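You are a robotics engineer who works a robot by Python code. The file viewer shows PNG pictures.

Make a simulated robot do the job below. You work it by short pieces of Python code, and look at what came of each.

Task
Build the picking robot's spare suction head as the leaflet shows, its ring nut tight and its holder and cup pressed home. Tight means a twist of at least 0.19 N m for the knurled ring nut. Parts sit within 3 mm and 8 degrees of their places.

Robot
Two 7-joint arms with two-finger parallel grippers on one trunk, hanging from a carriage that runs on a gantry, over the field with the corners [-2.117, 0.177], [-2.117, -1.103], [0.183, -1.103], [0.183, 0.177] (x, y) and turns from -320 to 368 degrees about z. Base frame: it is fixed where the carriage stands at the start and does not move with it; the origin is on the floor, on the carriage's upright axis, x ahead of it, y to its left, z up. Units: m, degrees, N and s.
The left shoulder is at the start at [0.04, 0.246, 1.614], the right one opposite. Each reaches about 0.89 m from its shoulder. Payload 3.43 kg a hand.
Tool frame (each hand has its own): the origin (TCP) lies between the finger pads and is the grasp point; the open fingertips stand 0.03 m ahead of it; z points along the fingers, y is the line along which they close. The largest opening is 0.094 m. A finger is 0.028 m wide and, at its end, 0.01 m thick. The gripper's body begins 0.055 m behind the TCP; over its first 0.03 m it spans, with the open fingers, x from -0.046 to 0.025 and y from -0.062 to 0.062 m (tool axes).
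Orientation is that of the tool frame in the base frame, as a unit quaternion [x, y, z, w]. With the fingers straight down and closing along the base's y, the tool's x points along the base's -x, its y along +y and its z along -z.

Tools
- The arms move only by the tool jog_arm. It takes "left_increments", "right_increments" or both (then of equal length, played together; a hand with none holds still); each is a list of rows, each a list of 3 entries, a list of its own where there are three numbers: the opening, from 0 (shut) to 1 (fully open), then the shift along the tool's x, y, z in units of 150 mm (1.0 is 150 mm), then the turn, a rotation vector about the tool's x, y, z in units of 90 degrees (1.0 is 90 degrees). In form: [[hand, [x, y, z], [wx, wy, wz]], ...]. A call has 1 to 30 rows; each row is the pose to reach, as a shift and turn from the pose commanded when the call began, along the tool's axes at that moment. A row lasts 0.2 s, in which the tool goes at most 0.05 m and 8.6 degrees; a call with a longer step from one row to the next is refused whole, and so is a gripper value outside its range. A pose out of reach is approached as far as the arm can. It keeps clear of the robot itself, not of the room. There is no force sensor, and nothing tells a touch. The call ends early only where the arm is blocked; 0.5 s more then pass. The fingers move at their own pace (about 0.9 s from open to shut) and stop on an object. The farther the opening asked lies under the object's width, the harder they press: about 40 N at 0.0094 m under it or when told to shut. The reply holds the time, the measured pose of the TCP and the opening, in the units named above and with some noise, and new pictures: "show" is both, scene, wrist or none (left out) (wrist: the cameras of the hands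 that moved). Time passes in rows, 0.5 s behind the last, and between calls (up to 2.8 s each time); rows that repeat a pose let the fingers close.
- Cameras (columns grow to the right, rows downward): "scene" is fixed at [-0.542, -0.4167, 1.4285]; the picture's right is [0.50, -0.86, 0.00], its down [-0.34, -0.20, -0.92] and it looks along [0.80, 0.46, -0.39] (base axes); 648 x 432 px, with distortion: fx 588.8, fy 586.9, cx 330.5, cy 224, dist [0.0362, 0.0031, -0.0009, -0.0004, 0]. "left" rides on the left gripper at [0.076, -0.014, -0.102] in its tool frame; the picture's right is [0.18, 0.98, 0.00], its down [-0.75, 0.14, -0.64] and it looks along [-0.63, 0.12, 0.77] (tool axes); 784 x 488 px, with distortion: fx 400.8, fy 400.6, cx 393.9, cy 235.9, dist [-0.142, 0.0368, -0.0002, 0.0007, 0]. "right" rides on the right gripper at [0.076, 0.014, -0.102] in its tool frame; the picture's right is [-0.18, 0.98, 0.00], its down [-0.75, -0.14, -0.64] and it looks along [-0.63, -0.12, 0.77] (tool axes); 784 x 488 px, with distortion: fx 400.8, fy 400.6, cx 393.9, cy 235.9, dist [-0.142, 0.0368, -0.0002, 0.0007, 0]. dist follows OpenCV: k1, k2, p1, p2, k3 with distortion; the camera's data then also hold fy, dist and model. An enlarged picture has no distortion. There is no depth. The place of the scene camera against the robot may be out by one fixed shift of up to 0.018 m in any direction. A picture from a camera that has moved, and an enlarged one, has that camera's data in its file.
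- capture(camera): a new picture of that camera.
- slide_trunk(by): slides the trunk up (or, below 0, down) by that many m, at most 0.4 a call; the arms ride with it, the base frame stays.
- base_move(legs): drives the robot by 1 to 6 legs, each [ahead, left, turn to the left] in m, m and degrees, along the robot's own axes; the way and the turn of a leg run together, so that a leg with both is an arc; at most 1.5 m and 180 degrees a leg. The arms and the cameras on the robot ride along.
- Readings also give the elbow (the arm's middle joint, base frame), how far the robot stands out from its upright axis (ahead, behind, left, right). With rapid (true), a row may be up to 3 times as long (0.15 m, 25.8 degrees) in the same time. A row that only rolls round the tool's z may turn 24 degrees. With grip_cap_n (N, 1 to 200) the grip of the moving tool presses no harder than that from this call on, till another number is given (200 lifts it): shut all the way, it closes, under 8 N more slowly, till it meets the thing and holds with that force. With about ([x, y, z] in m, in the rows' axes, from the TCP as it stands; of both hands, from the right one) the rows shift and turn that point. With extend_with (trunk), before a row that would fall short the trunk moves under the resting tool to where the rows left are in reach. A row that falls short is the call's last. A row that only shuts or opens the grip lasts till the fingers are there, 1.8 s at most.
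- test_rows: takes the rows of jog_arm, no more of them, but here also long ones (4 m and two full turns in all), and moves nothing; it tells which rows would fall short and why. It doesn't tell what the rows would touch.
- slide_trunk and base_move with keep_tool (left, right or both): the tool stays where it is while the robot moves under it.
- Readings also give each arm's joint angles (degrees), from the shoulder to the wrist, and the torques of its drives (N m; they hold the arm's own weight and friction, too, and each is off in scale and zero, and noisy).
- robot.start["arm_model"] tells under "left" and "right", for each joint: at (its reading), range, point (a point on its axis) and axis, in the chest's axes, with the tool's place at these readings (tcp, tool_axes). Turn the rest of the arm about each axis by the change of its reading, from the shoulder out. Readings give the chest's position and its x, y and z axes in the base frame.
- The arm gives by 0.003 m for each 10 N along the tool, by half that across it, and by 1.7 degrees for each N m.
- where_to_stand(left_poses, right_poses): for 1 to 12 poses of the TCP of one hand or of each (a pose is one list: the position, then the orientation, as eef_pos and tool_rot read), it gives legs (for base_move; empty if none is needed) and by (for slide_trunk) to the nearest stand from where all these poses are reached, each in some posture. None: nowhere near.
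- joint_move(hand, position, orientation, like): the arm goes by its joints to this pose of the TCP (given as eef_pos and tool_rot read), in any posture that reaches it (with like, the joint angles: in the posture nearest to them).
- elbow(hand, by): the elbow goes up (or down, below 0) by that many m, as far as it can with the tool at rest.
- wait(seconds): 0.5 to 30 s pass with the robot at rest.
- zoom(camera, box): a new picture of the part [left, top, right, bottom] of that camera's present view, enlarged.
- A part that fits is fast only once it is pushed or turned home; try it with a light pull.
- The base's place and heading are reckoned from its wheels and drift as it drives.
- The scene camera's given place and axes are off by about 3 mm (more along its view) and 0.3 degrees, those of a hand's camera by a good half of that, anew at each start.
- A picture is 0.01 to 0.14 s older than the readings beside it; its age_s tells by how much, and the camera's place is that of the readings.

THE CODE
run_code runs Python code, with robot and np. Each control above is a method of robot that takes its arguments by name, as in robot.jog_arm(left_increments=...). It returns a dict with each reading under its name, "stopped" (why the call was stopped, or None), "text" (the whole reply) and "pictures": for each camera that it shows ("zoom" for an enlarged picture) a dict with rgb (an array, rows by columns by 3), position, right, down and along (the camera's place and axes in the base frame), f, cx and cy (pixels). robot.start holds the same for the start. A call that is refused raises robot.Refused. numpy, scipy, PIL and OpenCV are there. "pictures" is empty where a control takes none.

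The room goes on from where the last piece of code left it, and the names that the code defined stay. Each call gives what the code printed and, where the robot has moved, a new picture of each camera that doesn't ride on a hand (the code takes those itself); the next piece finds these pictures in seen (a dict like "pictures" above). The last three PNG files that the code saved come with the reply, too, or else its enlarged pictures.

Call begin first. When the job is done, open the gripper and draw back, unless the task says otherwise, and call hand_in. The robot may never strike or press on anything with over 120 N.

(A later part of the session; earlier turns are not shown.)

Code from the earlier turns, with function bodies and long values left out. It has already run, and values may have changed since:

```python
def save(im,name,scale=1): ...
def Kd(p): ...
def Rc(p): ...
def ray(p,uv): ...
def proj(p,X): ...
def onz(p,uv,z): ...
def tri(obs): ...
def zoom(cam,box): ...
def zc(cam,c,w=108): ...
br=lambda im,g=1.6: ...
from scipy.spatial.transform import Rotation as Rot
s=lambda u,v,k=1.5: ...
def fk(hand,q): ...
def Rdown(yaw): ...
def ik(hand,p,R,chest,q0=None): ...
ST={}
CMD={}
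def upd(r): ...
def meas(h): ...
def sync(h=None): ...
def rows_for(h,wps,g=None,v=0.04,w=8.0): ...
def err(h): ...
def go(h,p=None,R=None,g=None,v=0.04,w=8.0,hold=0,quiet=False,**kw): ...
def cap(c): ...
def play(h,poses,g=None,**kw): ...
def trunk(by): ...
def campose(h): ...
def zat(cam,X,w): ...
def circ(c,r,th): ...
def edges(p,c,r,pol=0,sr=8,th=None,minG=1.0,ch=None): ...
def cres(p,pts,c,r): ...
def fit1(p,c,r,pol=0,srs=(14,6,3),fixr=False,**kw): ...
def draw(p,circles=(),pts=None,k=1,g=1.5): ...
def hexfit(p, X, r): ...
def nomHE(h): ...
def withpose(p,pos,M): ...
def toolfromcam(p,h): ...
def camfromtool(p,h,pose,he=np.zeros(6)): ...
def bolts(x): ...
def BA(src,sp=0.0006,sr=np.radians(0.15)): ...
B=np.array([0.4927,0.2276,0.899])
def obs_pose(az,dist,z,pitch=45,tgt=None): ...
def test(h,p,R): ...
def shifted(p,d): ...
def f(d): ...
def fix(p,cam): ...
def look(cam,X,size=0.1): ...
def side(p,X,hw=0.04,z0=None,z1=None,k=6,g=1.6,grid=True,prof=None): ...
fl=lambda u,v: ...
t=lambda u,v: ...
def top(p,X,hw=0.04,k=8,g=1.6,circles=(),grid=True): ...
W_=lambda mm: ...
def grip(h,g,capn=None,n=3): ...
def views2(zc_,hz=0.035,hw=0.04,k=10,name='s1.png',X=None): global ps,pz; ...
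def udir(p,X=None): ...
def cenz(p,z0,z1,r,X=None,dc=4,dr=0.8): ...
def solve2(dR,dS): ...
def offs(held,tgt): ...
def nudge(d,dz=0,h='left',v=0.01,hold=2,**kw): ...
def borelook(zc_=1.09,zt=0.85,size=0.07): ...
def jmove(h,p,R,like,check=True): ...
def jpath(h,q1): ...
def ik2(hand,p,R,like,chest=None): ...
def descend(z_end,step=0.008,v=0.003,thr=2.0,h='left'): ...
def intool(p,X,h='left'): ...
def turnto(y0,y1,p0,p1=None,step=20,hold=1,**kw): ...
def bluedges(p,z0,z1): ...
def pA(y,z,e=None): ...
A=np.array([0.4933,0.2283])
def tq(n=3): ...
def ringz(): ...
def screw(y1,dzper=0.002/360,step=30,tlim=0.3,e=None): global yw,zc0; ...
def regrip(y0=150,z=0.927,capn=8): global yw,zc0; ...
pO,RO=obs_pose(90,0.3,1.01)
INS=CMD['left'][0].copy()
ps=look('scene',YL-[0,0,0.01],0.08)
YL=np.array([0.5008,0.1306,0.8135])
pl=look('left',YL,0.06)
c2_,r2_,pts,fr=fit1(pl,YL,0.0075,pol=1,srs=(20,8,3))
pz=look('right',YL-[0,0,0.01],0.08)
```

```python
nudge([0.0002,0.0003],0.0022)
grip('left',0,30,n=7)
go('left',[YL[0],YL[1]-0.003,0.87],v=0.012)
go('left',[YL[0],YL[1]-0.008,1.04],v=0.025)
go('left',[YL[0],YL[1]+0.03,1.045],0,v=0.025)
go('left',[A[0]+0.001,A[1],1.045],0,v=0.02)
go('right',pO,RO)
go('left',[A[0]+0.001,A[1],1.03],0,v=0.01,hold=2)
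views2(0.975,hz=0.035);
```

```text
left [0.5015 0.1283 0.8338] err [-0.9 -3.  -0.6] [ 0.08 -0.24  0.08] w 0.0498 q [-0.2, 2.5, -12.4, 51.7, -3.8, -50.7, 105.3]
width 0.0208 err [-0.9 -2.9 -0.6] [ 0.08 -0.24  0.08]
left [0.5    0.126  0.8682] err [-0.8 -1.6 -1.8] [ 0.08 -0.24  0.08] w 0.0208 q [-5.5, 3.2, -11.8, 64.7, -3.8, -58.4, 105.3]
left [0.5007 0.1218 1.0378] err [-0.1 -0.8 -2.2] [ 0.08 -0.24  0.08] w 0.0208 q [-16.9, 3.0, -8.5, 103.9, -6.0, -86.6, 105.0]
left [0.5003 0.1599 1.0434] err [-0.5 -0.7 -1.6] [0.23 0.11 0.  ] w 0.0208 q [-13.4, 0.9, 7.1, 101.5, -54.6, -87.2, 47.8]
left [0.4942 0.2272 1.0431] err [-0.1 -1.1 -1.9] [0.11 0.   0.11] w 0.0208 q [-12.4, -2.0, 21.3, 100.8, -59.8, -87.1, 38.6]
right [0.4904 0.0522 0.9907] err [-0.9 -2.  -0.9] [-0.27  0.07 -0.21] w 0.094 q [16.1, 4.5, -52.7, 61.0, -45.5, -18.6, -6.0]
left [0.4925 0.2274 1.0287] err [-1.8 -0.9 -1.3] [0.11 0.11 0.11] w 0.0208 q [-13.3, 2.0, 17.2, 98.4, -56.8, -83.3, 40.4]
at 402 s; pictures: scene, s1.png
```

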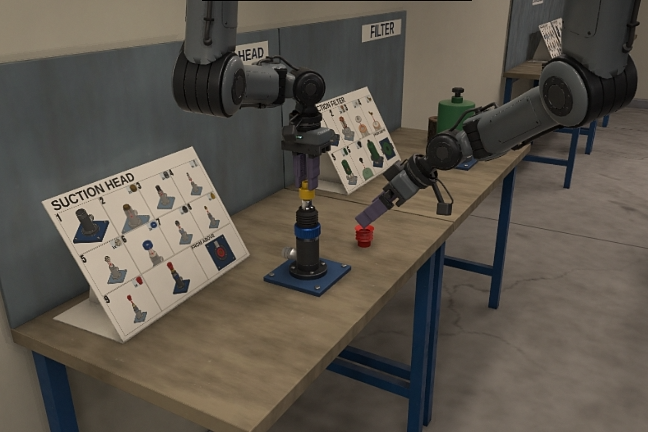

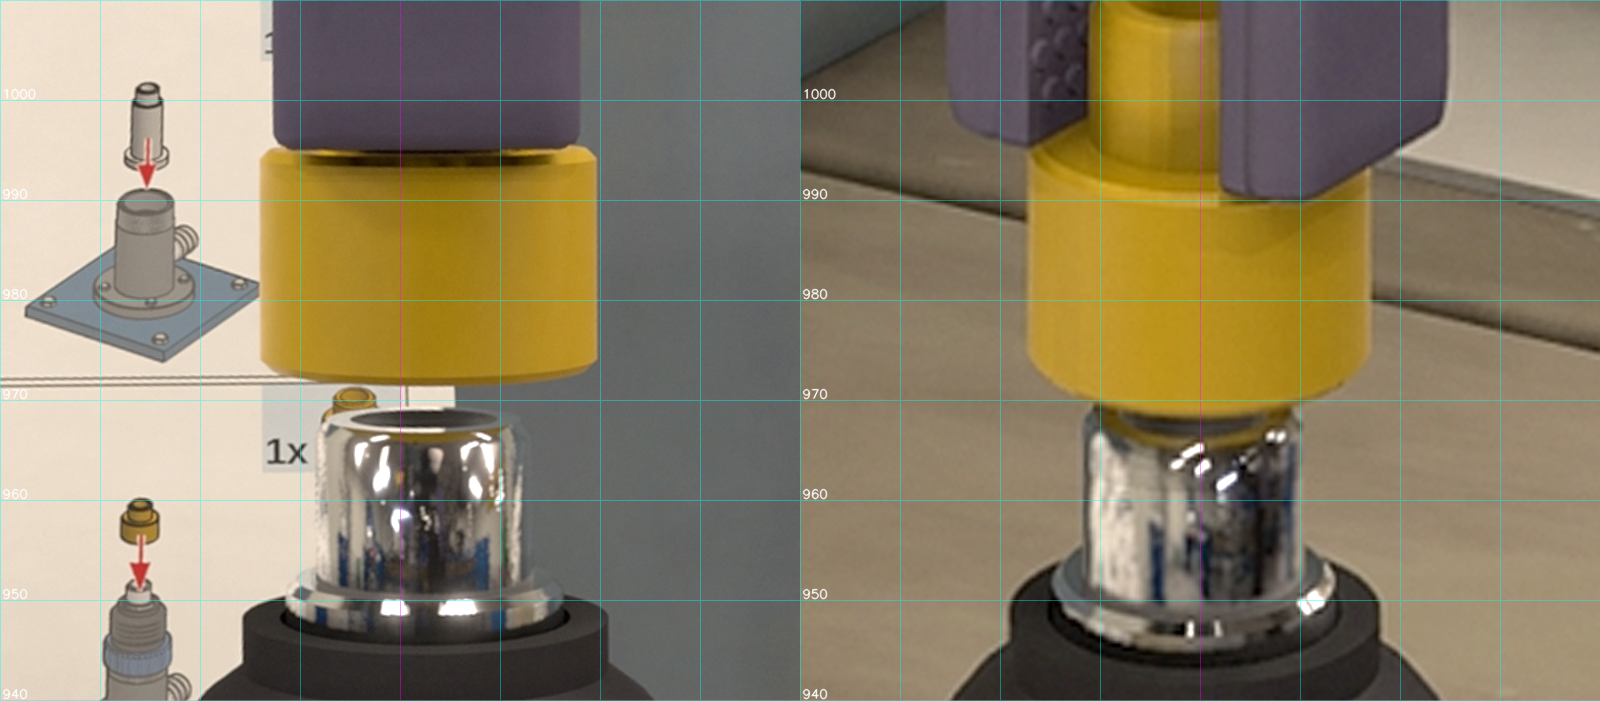

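```python
nudge([-0.0004,0.0005],-0.002,v=0.003)
def colz(kind,z0,z1,cols=(760,920)):
    p=look('right',[B[0],B[1],(z0+z1)/2],z1-z0+0.012)
    im=side(p,B,0.04,z0,z1,k=20,g=1.2,grid=False).astype(float)
    s_=im.sum(2)+1
    m={'y':(im[...,1]-im[...,2])/s_-0.15,'r':(im[...,0]-im[...,1])/s_-0.25}[kind][:,cols[0]:cols[1]].mean(1);zs_=z1*1000-np.arange(len(m))/20
    from scipy.ndimage import label
    l,n=label(m>0)
    if n==0:return None
    i=np.where(l==1+np.argmax(np.bincount(l)[1:]))[0]
    return round(float(zs_[i[0]]),2),round(float(zs_[i[-1]]),2)
ims=[views2(0.975,hz=0.03,k=7,name=None)]
print(colz('y',0.94,1.0))
for i in range(8):
    nudge([0,0],-0.0025,v=0.0015,hold=1);print(CMD['left'][0][2].round(4),colz('y',0.94,1.0))
    if err('left')[0][2]>1.5: break
ims.append(views2(0.975,hz=0.03,k=7,name=None));save(np.vstack(ims),'s1.png')
```

```text
left [0.4928 0.229  1.0269] err [-1.1  0.2 -1.1] [0.11 0.11 0.11] w 0.0208 q [-13.4, 2.5, 16.8, 98.1, -56.5, -82.7, 40.5]
(992.35, 969.5)
left [0.4924 0.2282 1.0225] err [-1.5 -0.6 -3. ] [0.11 0.11 0.11] w 0.0208 q [-13.5, 3.2, 16.0, 97.6, -55.8, -82.1, 40.7]
1.0255 (989.95, 965.15)
left [0.4931 0.2285 1.023 ] err [-0.8 -0.3 -0. ] [0.11 0.11 0.11] w 0.0208 q [-13.5, 3.8, 15.4, 97.3, -55.3, -81.5, 40.9]
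1.023 (987.7, 963.35)
left [0.4936 0.2279 1.0188] err [-0.3 -0.9 -1.7] [0.11 0.11 0.11] w 0.0208 q [-13.6, 4.3, 14.8, 96.8, -54.7, -80.9, 41.0]
1.0205 (985.05, 960.95)
left [0.4925 0.2274 1.0173] err [-1.4 -1.4 -0.7] [0.11 0.11 0.11] w 0.0208 q [-13.6, 5.0, 14.1, 96.3, -54.1, -80.3, 41.1]
1.018 (982.15, 958.55)
left [0.4933 0.2278 1.0135] err [-0.6 -1.  -2. ] [0.11 0.11 0.11] w 0.0208 q [-13.7, 5.5, 13.4, 96.0, -53.4, -79.7, 41.2]
1.0155 (979.5, 956.0)
left [0.4933 0.2266 1.0131] err [-0.6 -2.2  0.1] [0.11 0.11 0.11] w 0.0208 q [-13.7, 6.0, 12.9, 95.6, -52.9, -79.2, 41.3]
1.013 (977.1, 953.65)
left [0.4936 0.2284 1.009 ] err [-0.3 -0.4 -1.5] [0.11 0.11 0.11] w 0.0208 q [-13.8, 6.6, 12.1, 95.1, -52.2, -78.5, 41.4]
1.0105 (974.0, 950.6)
left [0.4936 0.2272 1.0082] err [-0.3 -1.6  0.2] [ 0.    0.11 -0.  ] w 0.0208 q [-13.7, 6.8, 11.9, 94.8, -52.0, -78.2, 41.3]
1.008 (972.5, 948.4)
at 408 s; pictures: scene, s1.png
```

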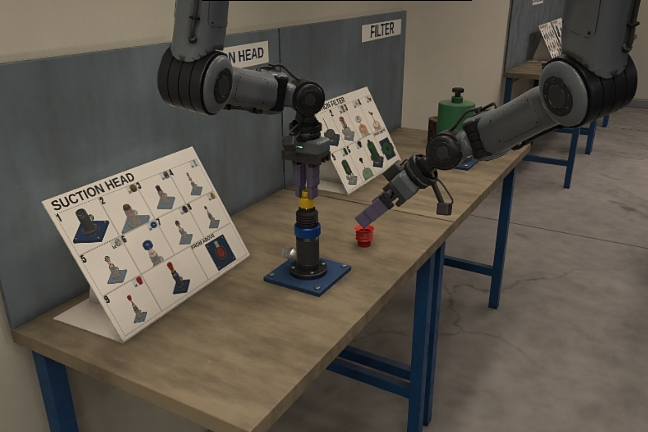

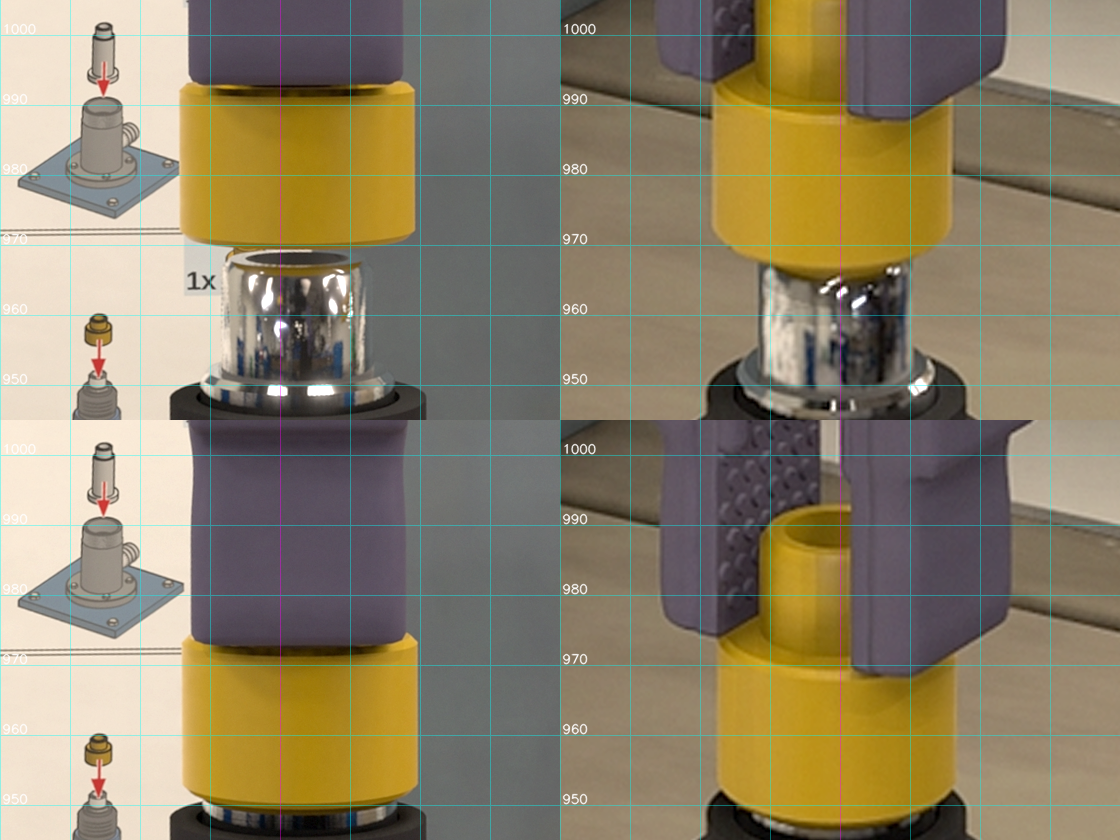

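```python
def jac(h):
    q=np.array(ST[h+'_joint angles'],float);p0,R0,_=fk(h,q);J=np.zeros((6,7))
    for i in range(7):
        d=np.zeros(7);d[i]=0.01;p1,R1,_=fk(h,q+d)
        J[:3,i]=(p1-p0)/np.radians(0.01);J[3:,i]=Rot.from_matrix(R1@R0.T).as_rotvec()/np.radians(0.01)
    return J
def force(T0,n=2):
    dT=tq(n)-T0;J=jac('left')[:3]
    return np.linalg.lstsq(J.T[:4],dT[:4],rcond=None)[0].round(1)
nudge([0,0],0.002,v=0.002);T0=tq(4);print(colz('y',0.94,1.0))
for i in range(10):
    nudge([0,0],-0.0015,v=0.0015,hold=1,quiet=True);Fv=force(T0);print(CMD['left'][0][2].round(4),err('left')[0],colz('y',0.94,1.0),Fv)
    if abs(Fv[2])>40: break
views2(0.965,hz=0.03);
```

```text
left [0.4934 0.2272 1.0087] err [-0.5 -1.6 -1.3] [ 0.    0.11 -0.  ] w 0.0208 q [-13.8, 6.8, 11.9, 94.9, -51.9, -78.4, 41.4]
(973.1, 949.05)
1.0085 [ 0.  -1.  -0.4] (972.5, 948.45) [-1.7  0.3 -0.1]
1.007 [-0.1 -1.   1.1] (972.5, 948.4) [-1.2  0.3 -4.7]
1.0055 [ 0.3 -0.9  2.5] (972.4, 948.45) [  1.1   0.8 -12.8]
1.004 [ 0.4 -0.9  4. ] (973.0, 949.05) [  2.8   0.5 -16.7]
1.0025 [ 0.8 -0.6  5.5] (972.85, 949.15) [  4.7   2.2 -23.4]
1.001 [ 0.9 -0.3  7. ] (972.85, 949.15) [  5.6   3.  -27.4]
0.9995 [ 0.8 -0.4  8.4] (972.45, 948.7) [  4.8   3.1 -29.1]
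0.998 [ 1.  -0.2  9.9] (972.45, 948.7) [  6.2   4.  -35.4]
0.9965 [ 1.1 -0.2 11.4] (972.45, 948.7) [  7.8   4.  -39.5]
0.995 [-0.5 -0.9 12.8] (972.55, 948.8) [ 10.2   5.2 -48.1]
at 421 s; pictures: scene, s1.png
```

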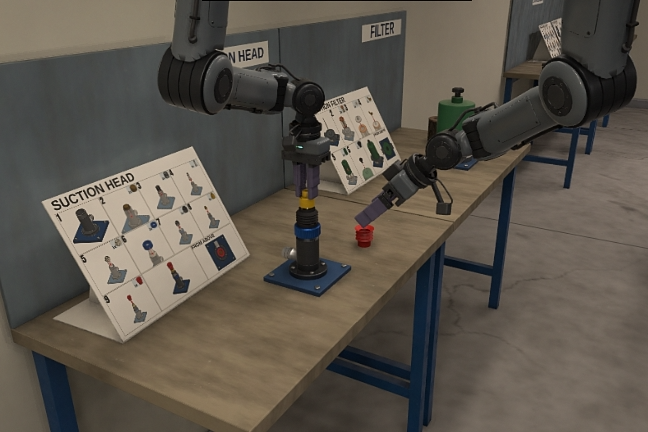

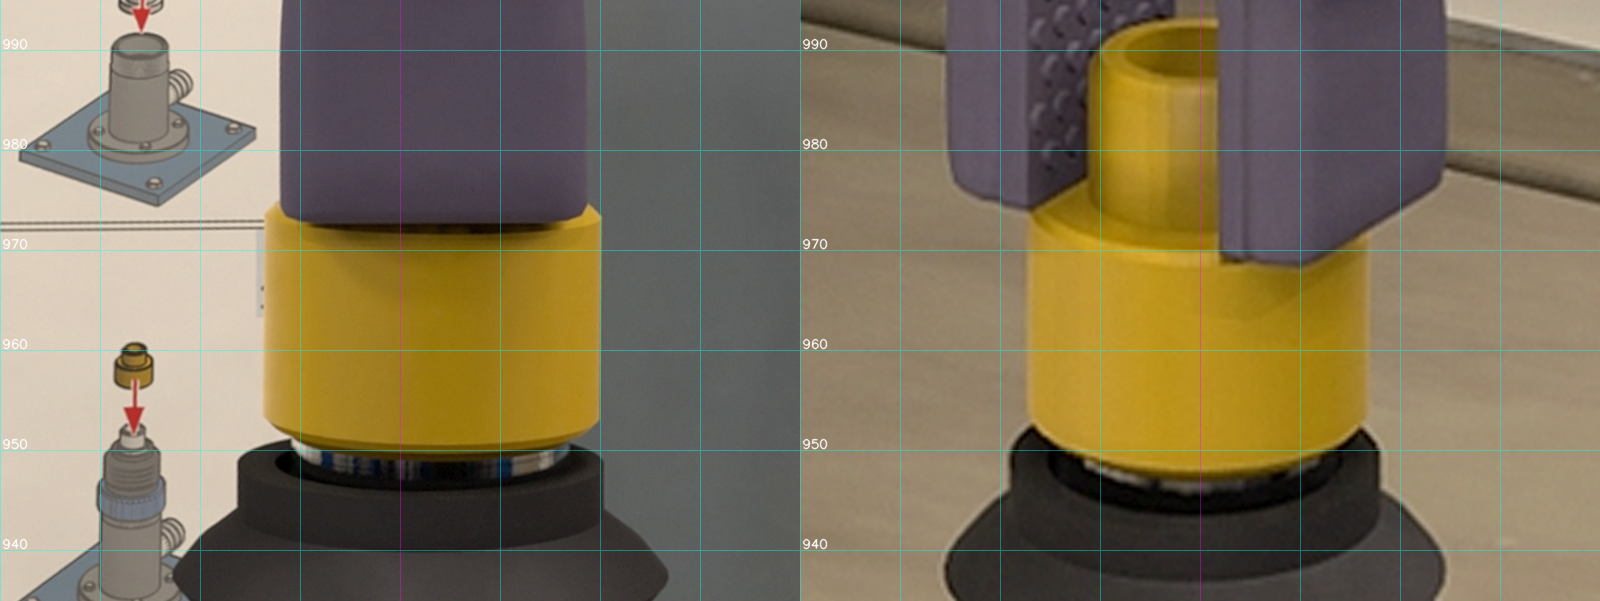

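```python
go('left',np.r_[CMD['left'][0][:2],1.009],v=0.003,hold=2)
print(colz('y',0.94,1.0),force(T0));ims=[views2(0.96,hz=0.02,k=10,name=None)]
for i in range(3):
    nudge([0,0],0.0012,v=0.0012,hold=1,quiet=True);Fv=force(T0,3);print(CMD['left'][0][2].round(4),err('left')[0],colz('y',0.94,1.0),Fv)
    if Fv[2]>6:break
ims.append(views2(0.96,hz=0.02,k=10,name=None));save(np.vstack(ims),'s1.png')
```

```text
left [0.492  0.2274 1.0077] err [-1.9 -1.4 -1.3] [ 0.11 -0.11  0.11] w 0.0207 q [-14.0, 7.0, 11.5, 95.0, -51.4, -78.0, 41.3]
(972.45, 948.65) [-1.1  0.4 -0.7]
1.0102 [-0.4 -1.6 -1.8] (973.15, 949.35) [ 0.3 -0.3 -0.2]
1.0114 [-0.7 -1.2 -2.9] (973.1, 949.35) [-1.   0.7  2.4]
1.0126 [-0.8 -1.4 -4.1] (973.05, 949.25) [-0.5 -0.1  5.4]
at 427 s; pictures: scene, s1.png
```

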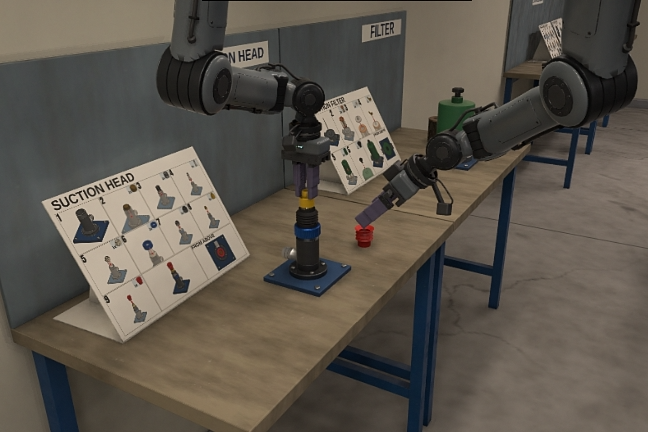

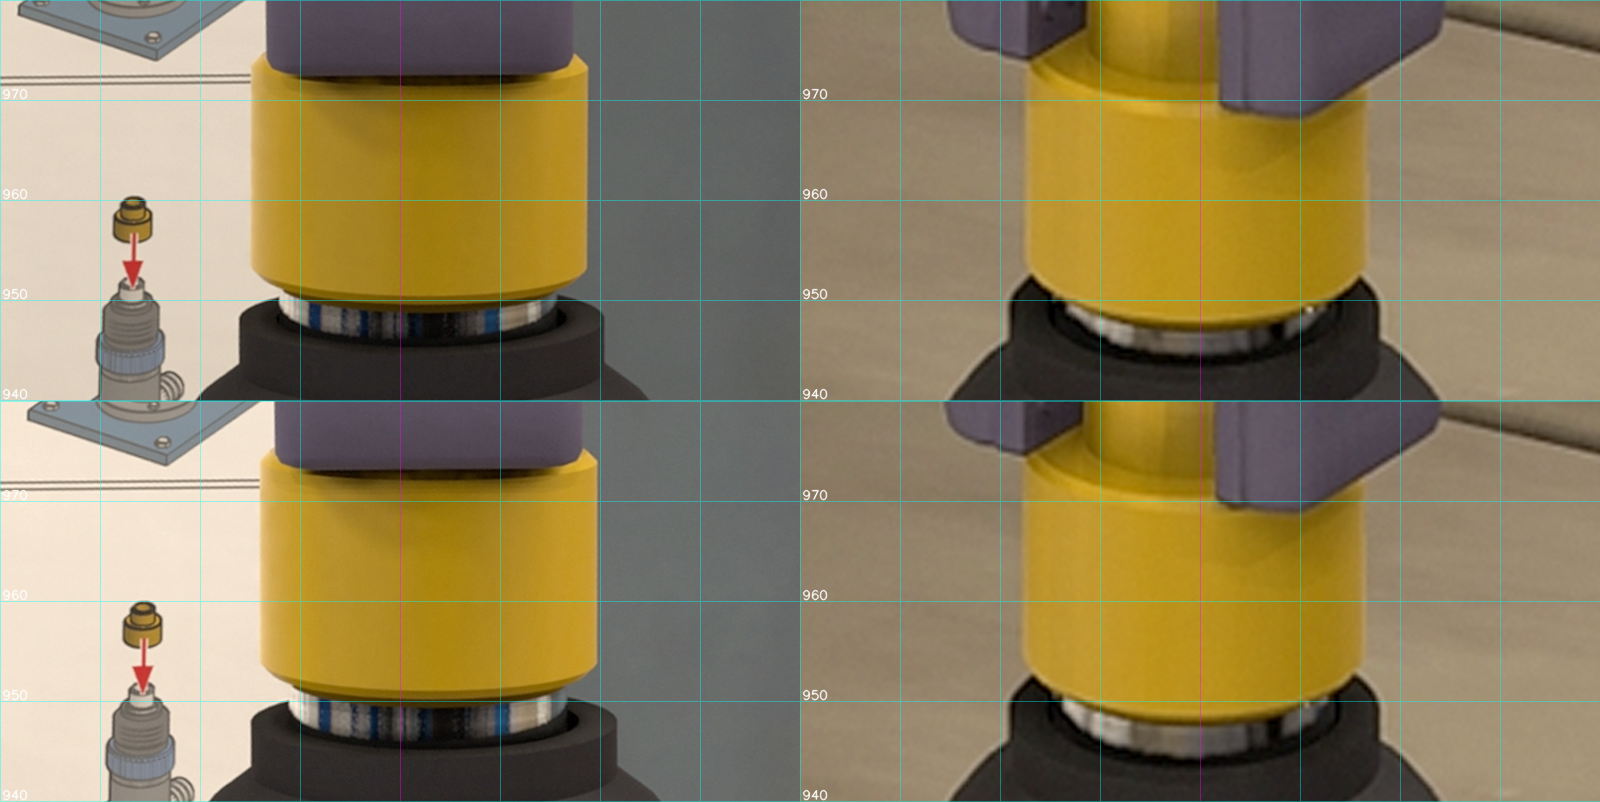

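```python
go('left',np.r_[CMD['left'][0][:2],1.009],v=0.002,hold=1)
INS=CMD['left'][0].copy()
grip('left',W_(50),n=4)
go('left',[INS[0],INS[1],1.045],v=0.02)
im1=views2(0.965,hz=0.035,k=9,name='s2.png')
RC=np.array([0.712,0.192,0.823])
go('right',pO+[0,-0.15,0.08],RO)
go('left',[0.6,0.2,1.05],0,g=W_(75))
go('left',[0.70,0.192,1.03],0)
print(ik2('left',np.array([RC[0],RC[1],0.83]),0,ST['left_joint angles'],np.array(ST['chest position'])-[0,0,0.14]))
trunk(-0.14)
go('left',[RC[0]-0.003,RC[1],0.885],0,hold=2)
pl=look('left',RC,0.09);ps=look('scene',RC-[0,0,0.02],0.08)
c2_,r2_,pts,fr=fit1(pl,RC,0.025,pol=-1,srs=(20,8,3),ch=[1,-1,0]);print(c2_,r2_,fr,intool(pl,c2_))
save(np.hstack([top(pl,RC,circles=[(c2_,r2_)],g=1.4),side(ps,RC,0.04,0.76,0.84,k=8)]),'s1.png')
```

```text
left [0.493  0.2281 1.0063] err [-0.9 -0.7 -2.7] [0.11 0.   0.11] w 0.0207 q [-13.8, 6.9, 11.6, 94.8, -51.5, -78.1, 41.2]
width 0.0496 err [-1.2 -0.6 -2.4] [0.11 0.   0.11]
left [0.4916 0.2286 1.0431] err [-2.3 -0.2 -1.9] [0.11 0.   0.11] w 0.0496 q [-12.7, -2.0, 21.4, 101.0, -59.5, -86.9, 38.2]
right [ 0.4902 -0.0974  1.0722] err [-1.1 -1.6  0.6] [-0.17  0.12 -0.1 ] w 0.094 q [9.5, 26.8, -40.9, 91.7, -61.7, -18.0, 7.3]
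left [0.598  0.2015 1.0475] err [-2.   1.5 -2.5] [0.11 0.34 0.11] w 0.0747 q [2.8, 1.9, 11.9, 85.8, -51.3, -88.6, 39.5]
left [0.698  0.1903 1.0271] err [-2.  -1.7 -2.9] [0.11 0.34 0.11] w 0.0747 q [21.5, 8.3, -1.8, 58.9, -41.4, -77.5, 39.3]
(array([ 28.7,   8.8, -10.3,  39. , -29.2, -63.4,  31.4]), 0.2, array([0.4 , 0.22, 1.19]))
chest [0.1752, -0.0735, 1.4731] (array([-2. , -1.5, -1.4]), array([0.11, 0.  , 0.11])) (array([ 0.6, -1.7,  0.8]), array([-0.17,  0.12, -0.1 ]))
left [0.7069 0.1897 0.8836] err [-2.1 -2.3 -1.4] [0.11 0.   0.11] w 0.0747 q [23.4, 8.8, -3.4, 55.5, -40.0, -75.4, 38.8]
[0.70922034 0.19058285 0.823     ] 0.025303931147514686 0.96 [-2.17848616 -0.52048439 60.61141744]
at 437 s; pictures: scene, s2.png, s1.png
```

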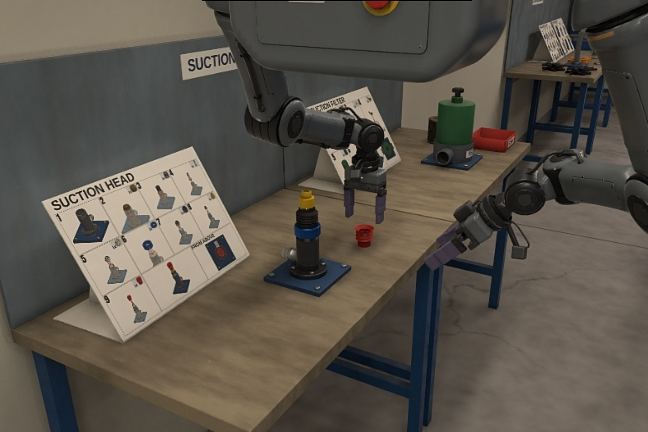

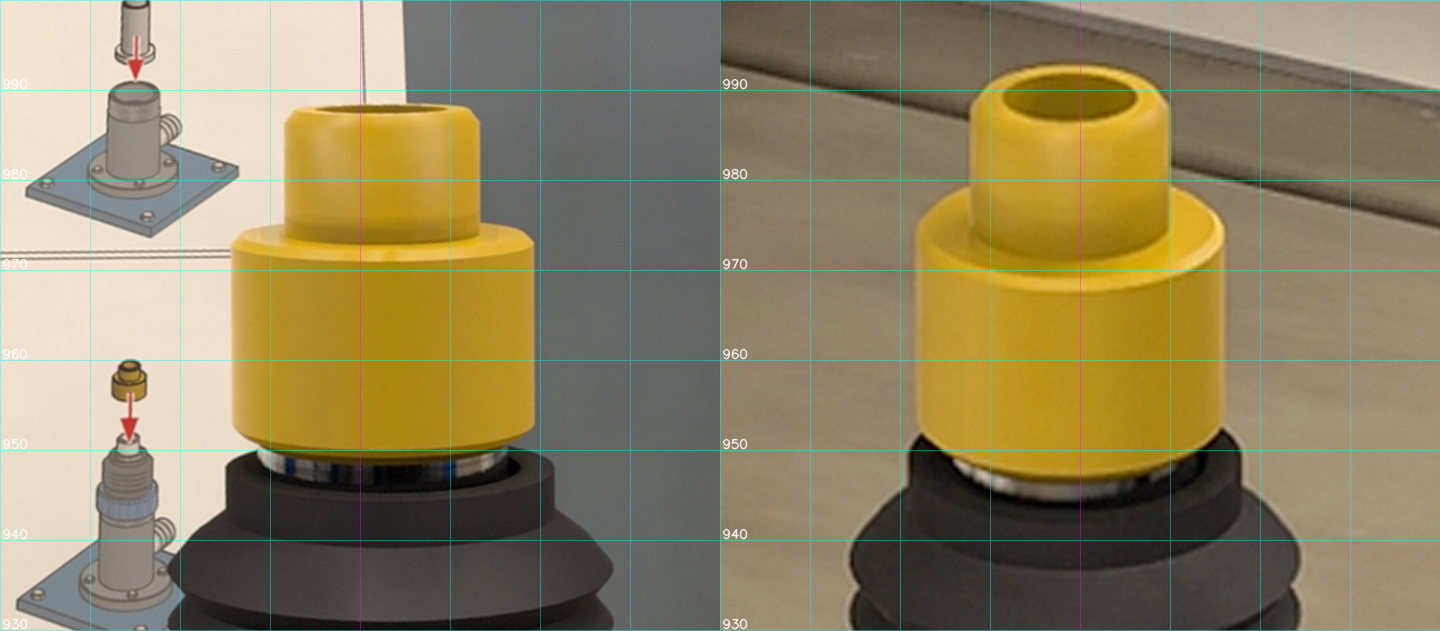

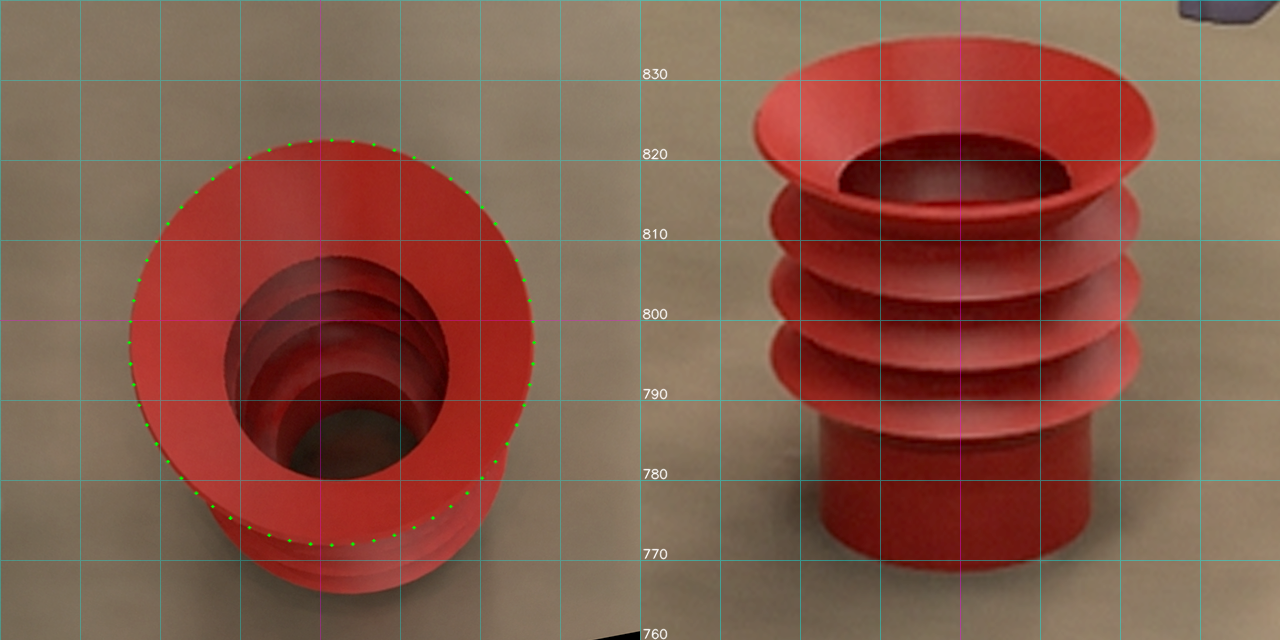

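```python
RC=np.array([0.7088,0.1906,0.8245])
go('left',[RC[0]+0.002,RC[1]+0.0013,0.865],0,hold=0)
go('left',[RC[0]+0.002,RC[1]+0.0013,0.834],0,v=0.012,hold=2)
pl=look('left',RC,0.09)
c2_,r2_,pts,fr=fit1(pl,RC,0.025,pol=-1,srs=(20,8,3),ch=[1,-1,0]);it=intool(pl,c2_);print(c2_,r2_,fr,it)
if fr>0.6 and np.abs(it[:2]).max()<3:
    nudge([-(it[0]+0.8)/1000,it[1]/1000],0)
    grip('left',0,15,n=7)
    ps=look('scene',RC-[0,0,0.02],0.08);pl=look('left',RC,0.09)
save(np.hstack([top(pl,RC,circles=[(c2_,r2_)],g=1.4),side(ps,RC,0.04,0.76,0.84,k=8)]),'s1.png')
```

```text
left [0.7095 0.1902 0.8635] err [-1.3 -1.7 -1.5] [0.11 0.   0.11] w 0.0747 q [25.2, 9.4, -6.7, 50.0, -36.4, -70.9, 37.1]
left [0.7085 0.1904 0.8332] err [-2.3 -1.5 -0.8] [0.11 0.   0.11] w 0.0747 q [28.1, 9.2, -10.7, 40.6, -30.9, -64.0, 33.6]
[0.70919234 0.19045449 0.8245    ] 0.025246526488950524 1.0 [-0.54512328 -0.41898026  8.14855923]
left [0.7085 0.1904 0.8333] err [-2.  -1.1 -0.7] [0.11 0.   0.11] w 0.0747 q [28.0, 9.2, -10.7, 40.7, -30.9, -64.0, 33.7]
width 0.0487 err [-1.9 -1.1 -0.7] [0.11 0.   0.11]
at 444 s; pictures: scene, s1.png
```

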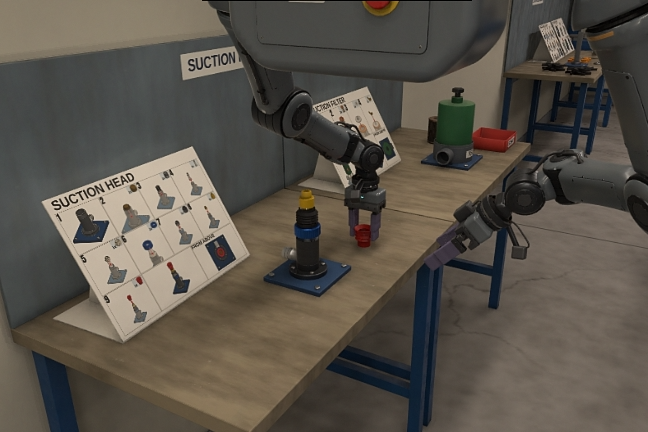

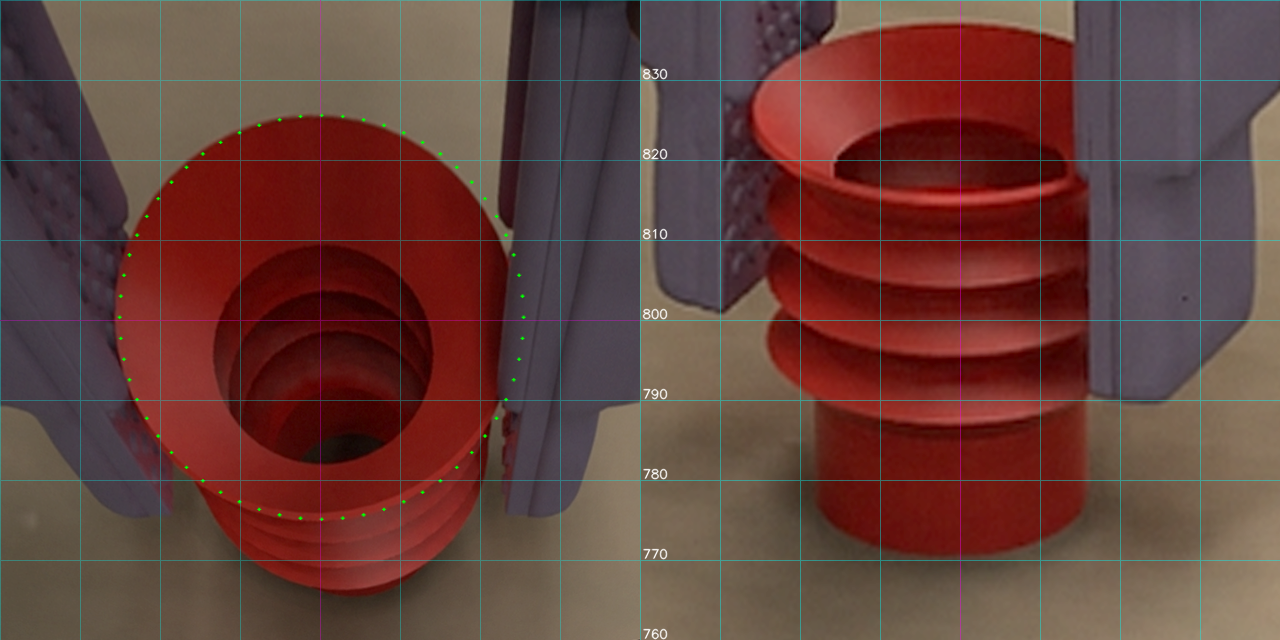

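```python
go('left',[RC[0]+0.002,RC[1]+0.001,0.905],v=0.02)
trunk(0.15)
go('left',[0.6,0.21,1.07],0,v=0.02)
go('left',[A[0]+0.0005,A[1]+0.0003,1.07],0,v=0.015)
pO,RO=obs_pose(90,0.3,1.04)
go('right',pO,RO)
go('left',[A[0]+0.0005,A[1]+0.0003,1.051],0,v=0.008,hold=2)
views2(1.0,hz=0.035);
```

```text
left [0.7086 0.1906 0.9017] err [-2.2 -1.  -3.3] [-0.11 -0.    0.  ] w 0.0487 q [22.7, 7.6, 0.1, 59.3, -42.7, -79.5, 39.3]
chest [0.1745, -0.0746, 1.6218] (array([-1.6, -0.8, -2.2]), array([-0.23, -0.  ,  0.11])) (array([ 0.5, -1.6, -0.5]), array([-0.17,  0.12, -0.1 ]))
left [0.5977 0.2102 1.0676] err [-2.3  0.2 -2.4] [ 0.23 -0.11  0.34] w 0.0487 q [3.4, 0.4, 15.8, 87.2, -56.2, -90.9, 40.6]
left [0.4916 0.2288 1.0679] err [-2.2  0.2 -2.1] [-0.   -0.11  0.23] w 0.0487 q [-11.5, -7.0, 26.2, 104.0, -61.9, -91.1, 35.1]
right [0.4925 0.0512 1.0208] err [ 1.2 -3.  -0.8] [-0.17  0.12 -0.1 ] w 0.094 q [15.2, 5.7, -51.1, 66.7, -47.9, -21.8, -3.3]
left [0.492  0.2284 1.0496] err [-1.8 -0.2 -1.4] [ 0.11 -0.34 -0.  ] w 0.0487 q [-12.6, -0.3, 20.3, 100.0, -62.1, -85.4, 42.2]
at 454 s; pictures: scene, s1.png
```

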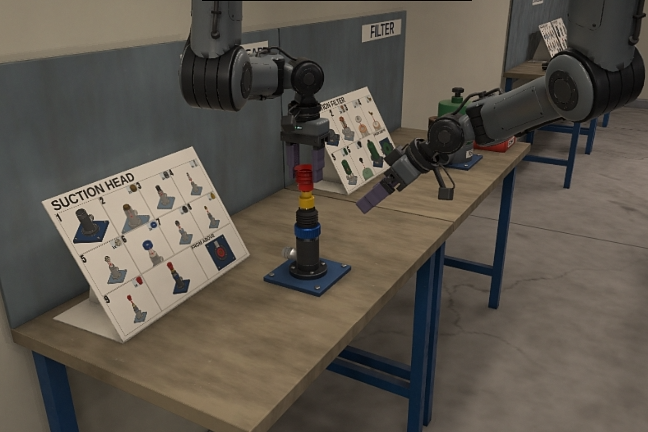

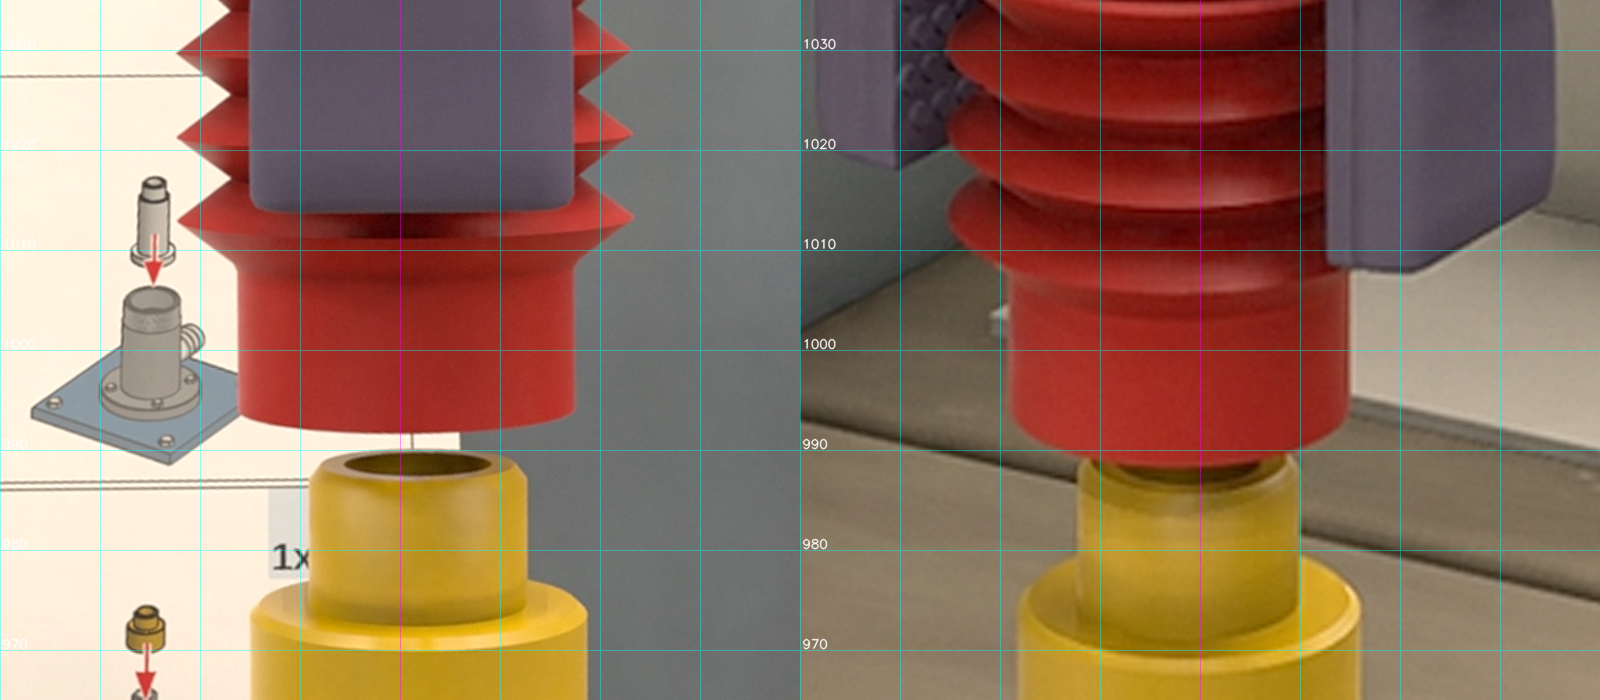

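```python
nudge([0.00115,-0.0004],-0.003,v=0.003)
ims=[views2(0.995,hz=0.025,k=8,name=None)]
a1,b1,a2,b2=cenz(pz,0.994,1.002,16.9),cenz(pz,0.978,0.985,10.9),cenz(ps,0.994,1.002,17.1),cenz(ps,0.979,0.984,11.1)
d=solve2(b1[0]-a1[0],b2[0]-a2[0]);print(a1,b1,a2,b2,d)
if np.abs(d).max()<1.2:
    nudge(d/1000,-0.001,v=0.002,hold=1)
    T0=tq(3)
    for i in range(7):
        nudge([0,0],-0.0025,v=0.0015,hold=1,quiet=True);Fv=force(T0);print(CMD['left'][0][2].round(4),err('left')[0],colz('r',0.96,1.03),Fv)
        if Fv[2]<-6: break
    ims.append(views2(0.995,hz=0.025,k=8,name=None))
save(np.vstack(ims),'s1.png')
```

```text
left [0.4931 0.2273 1.0467] err [-1.9 -0.9 -1.3] [ 0.11 -0.23 -0.11] w 0.0487 q [-12.6, 0.8, 19.2, 99.2, -61.2, -84.6, 42.5]
(np.float64(1.7), np.float64(16.8)) (np.float64(1.8), np.float64(10.95)) (np.float64(-1.3), np.float64(16.75)) (np.float64(-0.9), np.float64(10.85)) [ 0.10065378 -0.41045707]
left [0.4929 0.2272 1.0461] err [-2.2 -0.6 -0.9] [ 0.11 -0.34 -0.11] w 0.0487 q [-12.7, 1.0, 18.8, 99.1, -60.9, -84.3, 42.7]
1.0445 [-0.8 -0.6 -2.9] (1006.3, 984.15) [ 1.   0.5 -0.8]
1.042 [-1.4 -1.7 -2.7] (1003.15, 981.2) [-0.5  0.4  0.5]
1.0395 [-3.7 -1.2 -1.5] (1000.9, 979.15) [-0.2  0.   0.9]
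1.037 [-2.6 -1.2 -2.7] (997.4, 975.85) [-0.8  0.2  1.4]
1.0345 [-1.9 -0.6 -2.4] (994.75, 973.3) [-0.1  0.8 -0.2]
1.032 [-2.7 -1.  -2.7] (992.8, 971.25) [-0.2  0.5  0.7]
1.0295 [ 0.7 -1.1 -0.4] (991.85, 971.05) [ 1.1  1.5 -6.5]
at 468 s; pictures: scene, s1.png
```

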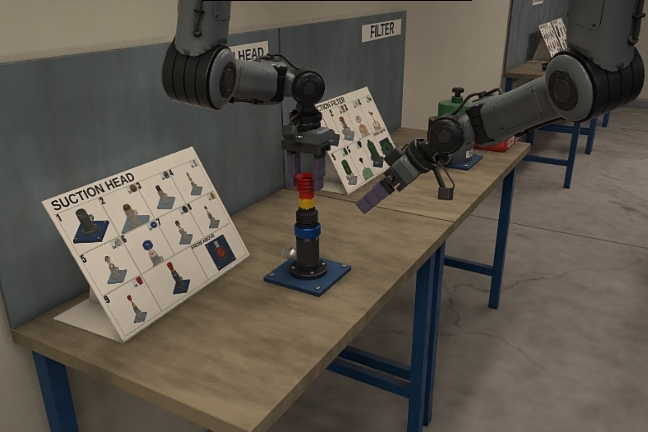

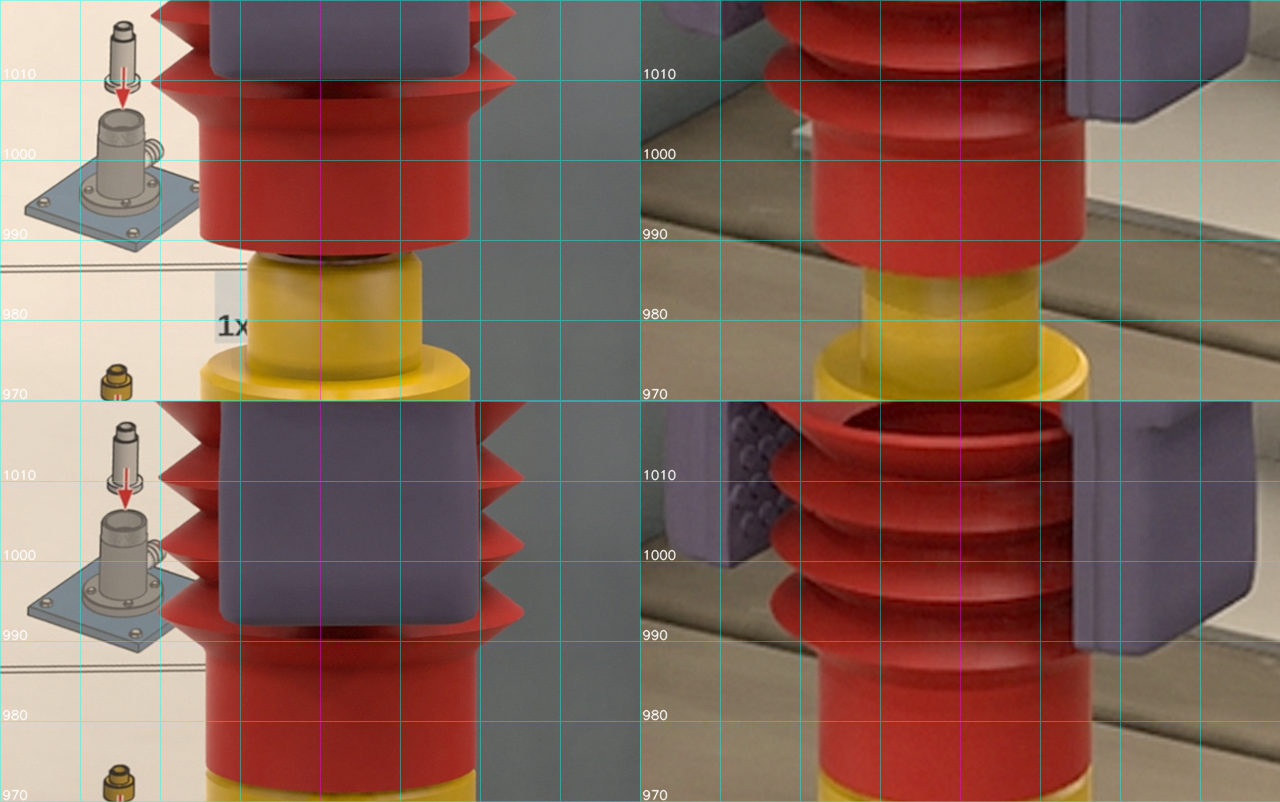

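```python
nudge([0,0],0.0018,quiet=True,hold=0)
INS=CMD['left'][0].copy();print(INS)
grip('left',W_(70),n=4)
go('left',[INS[0],INS[1],1.068],v=0.012)
grip('left',W_(40),n=5)
go('left',[INS[0],INS[1],1.060],v=0.004,hold=2)
views2(1.015,hz=0.025);T0=tq(4)
```

```text
[0.49505065 0.22778954 1.0313    ]
width 0.0697 err [-1.5 -1.  -2.1] [ 0.11  0.   -0.23]
left [0.4931 0.2281 1.0669] err [-2.   0.3 -1.1] [ 0.11  0.   -0.23] w 0.0697 q [-11.0, -6.1, 25.9, 102.8, -64.9, -90.7, 38.3]
width 0.0402 err [-2.   0.1 -1.1] [ 0.    0.   -0.23]
left [0.4924 0.2276 1.0588] err [-2.7 -0.2 -1.2] [ 0.    0.   -0.23] w 0.0402 q [-11.8, -3.5, 23.3, 101.4, -63.5, -88.3, 39.9]
at 477 s; pictures: scene, s1.png
```

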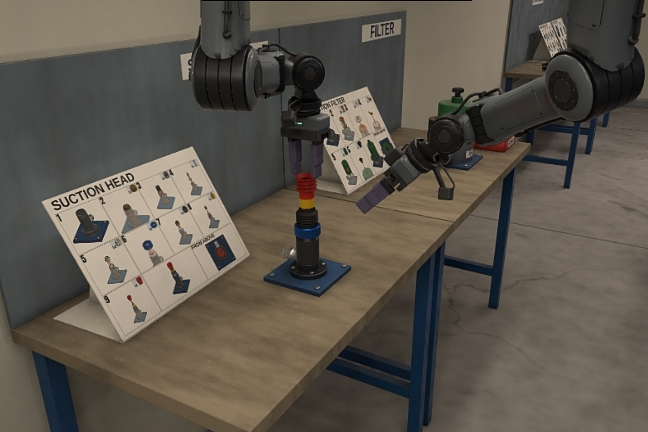

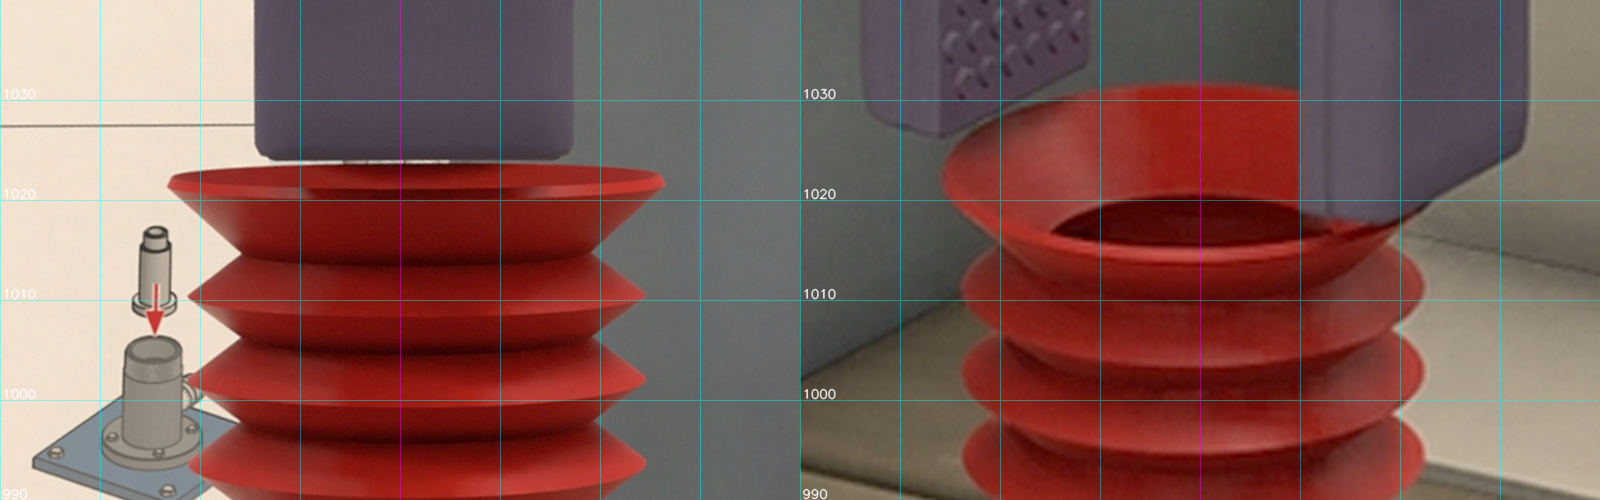

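```python
Fv=np.zeros(3)
for i in range(10):
    nudge(np.clip(-Fv[:2]*0.0001,-0.0005,0.0005),-0.002,v=0.0015,hold=1,quiet=True);Fv=force(T0);print(CMD['left'][0].round(4),err('left')[0],Fv,ST['left_grip_width'])
    if Fv[2]<-36: break
views2(0.995,hz=0.04,k=9)
go('left',[INS[0],INS[1],1.064],v=0.004,hold=1);
```

```text
[0.4951 0.2278 1.058 ] [-0.7 -0.1 -2. ] [-0.7  0.3  0.5] 0.0402
[0.4951 0.2278 1.056 ] [-0.7 -0.5 -1.6] [ 1.   0.2 -3.4] 0.0402
[0.495  0.2277 1.054 ] [-1.5 -0.4  1.1] [ 1.1  0.7 -9.1] 0.0402
[0.4949 0.2277 1.052 ] [ 0.5 -0.4  3.4] [  2.5   0.9 -16.2] 0.0402
[0.4947 0.2276 1.05  ] [0.7 0.  5.3] [  2.3   1.3 -21.2] 0.0402
[0.4944 0.2274 1.048 ] [1.3 0.2 7.3] [  2.5   1.4 -26.8] 0.0402
[0.4942 0.2273 1.046 ] [1.7 0.3 9.3] [  4.8   2.2 -34.8] 0.0402
[0.4937 0.2271 1.044 ] [ 2.   0.6 11.5] [  3.9   3.1 -39.8] 0.0402
left [0.4936 0.2275 1.062 ] err [-1.5 -0.3 -2. ] [-0.11 -0.   -0.11] w 0.0402 q [-11.4, -4.9, 24.7, 102.1, -63.9, -89.6, 38.7]
at 489 s; pictures: scene, s1.png
```

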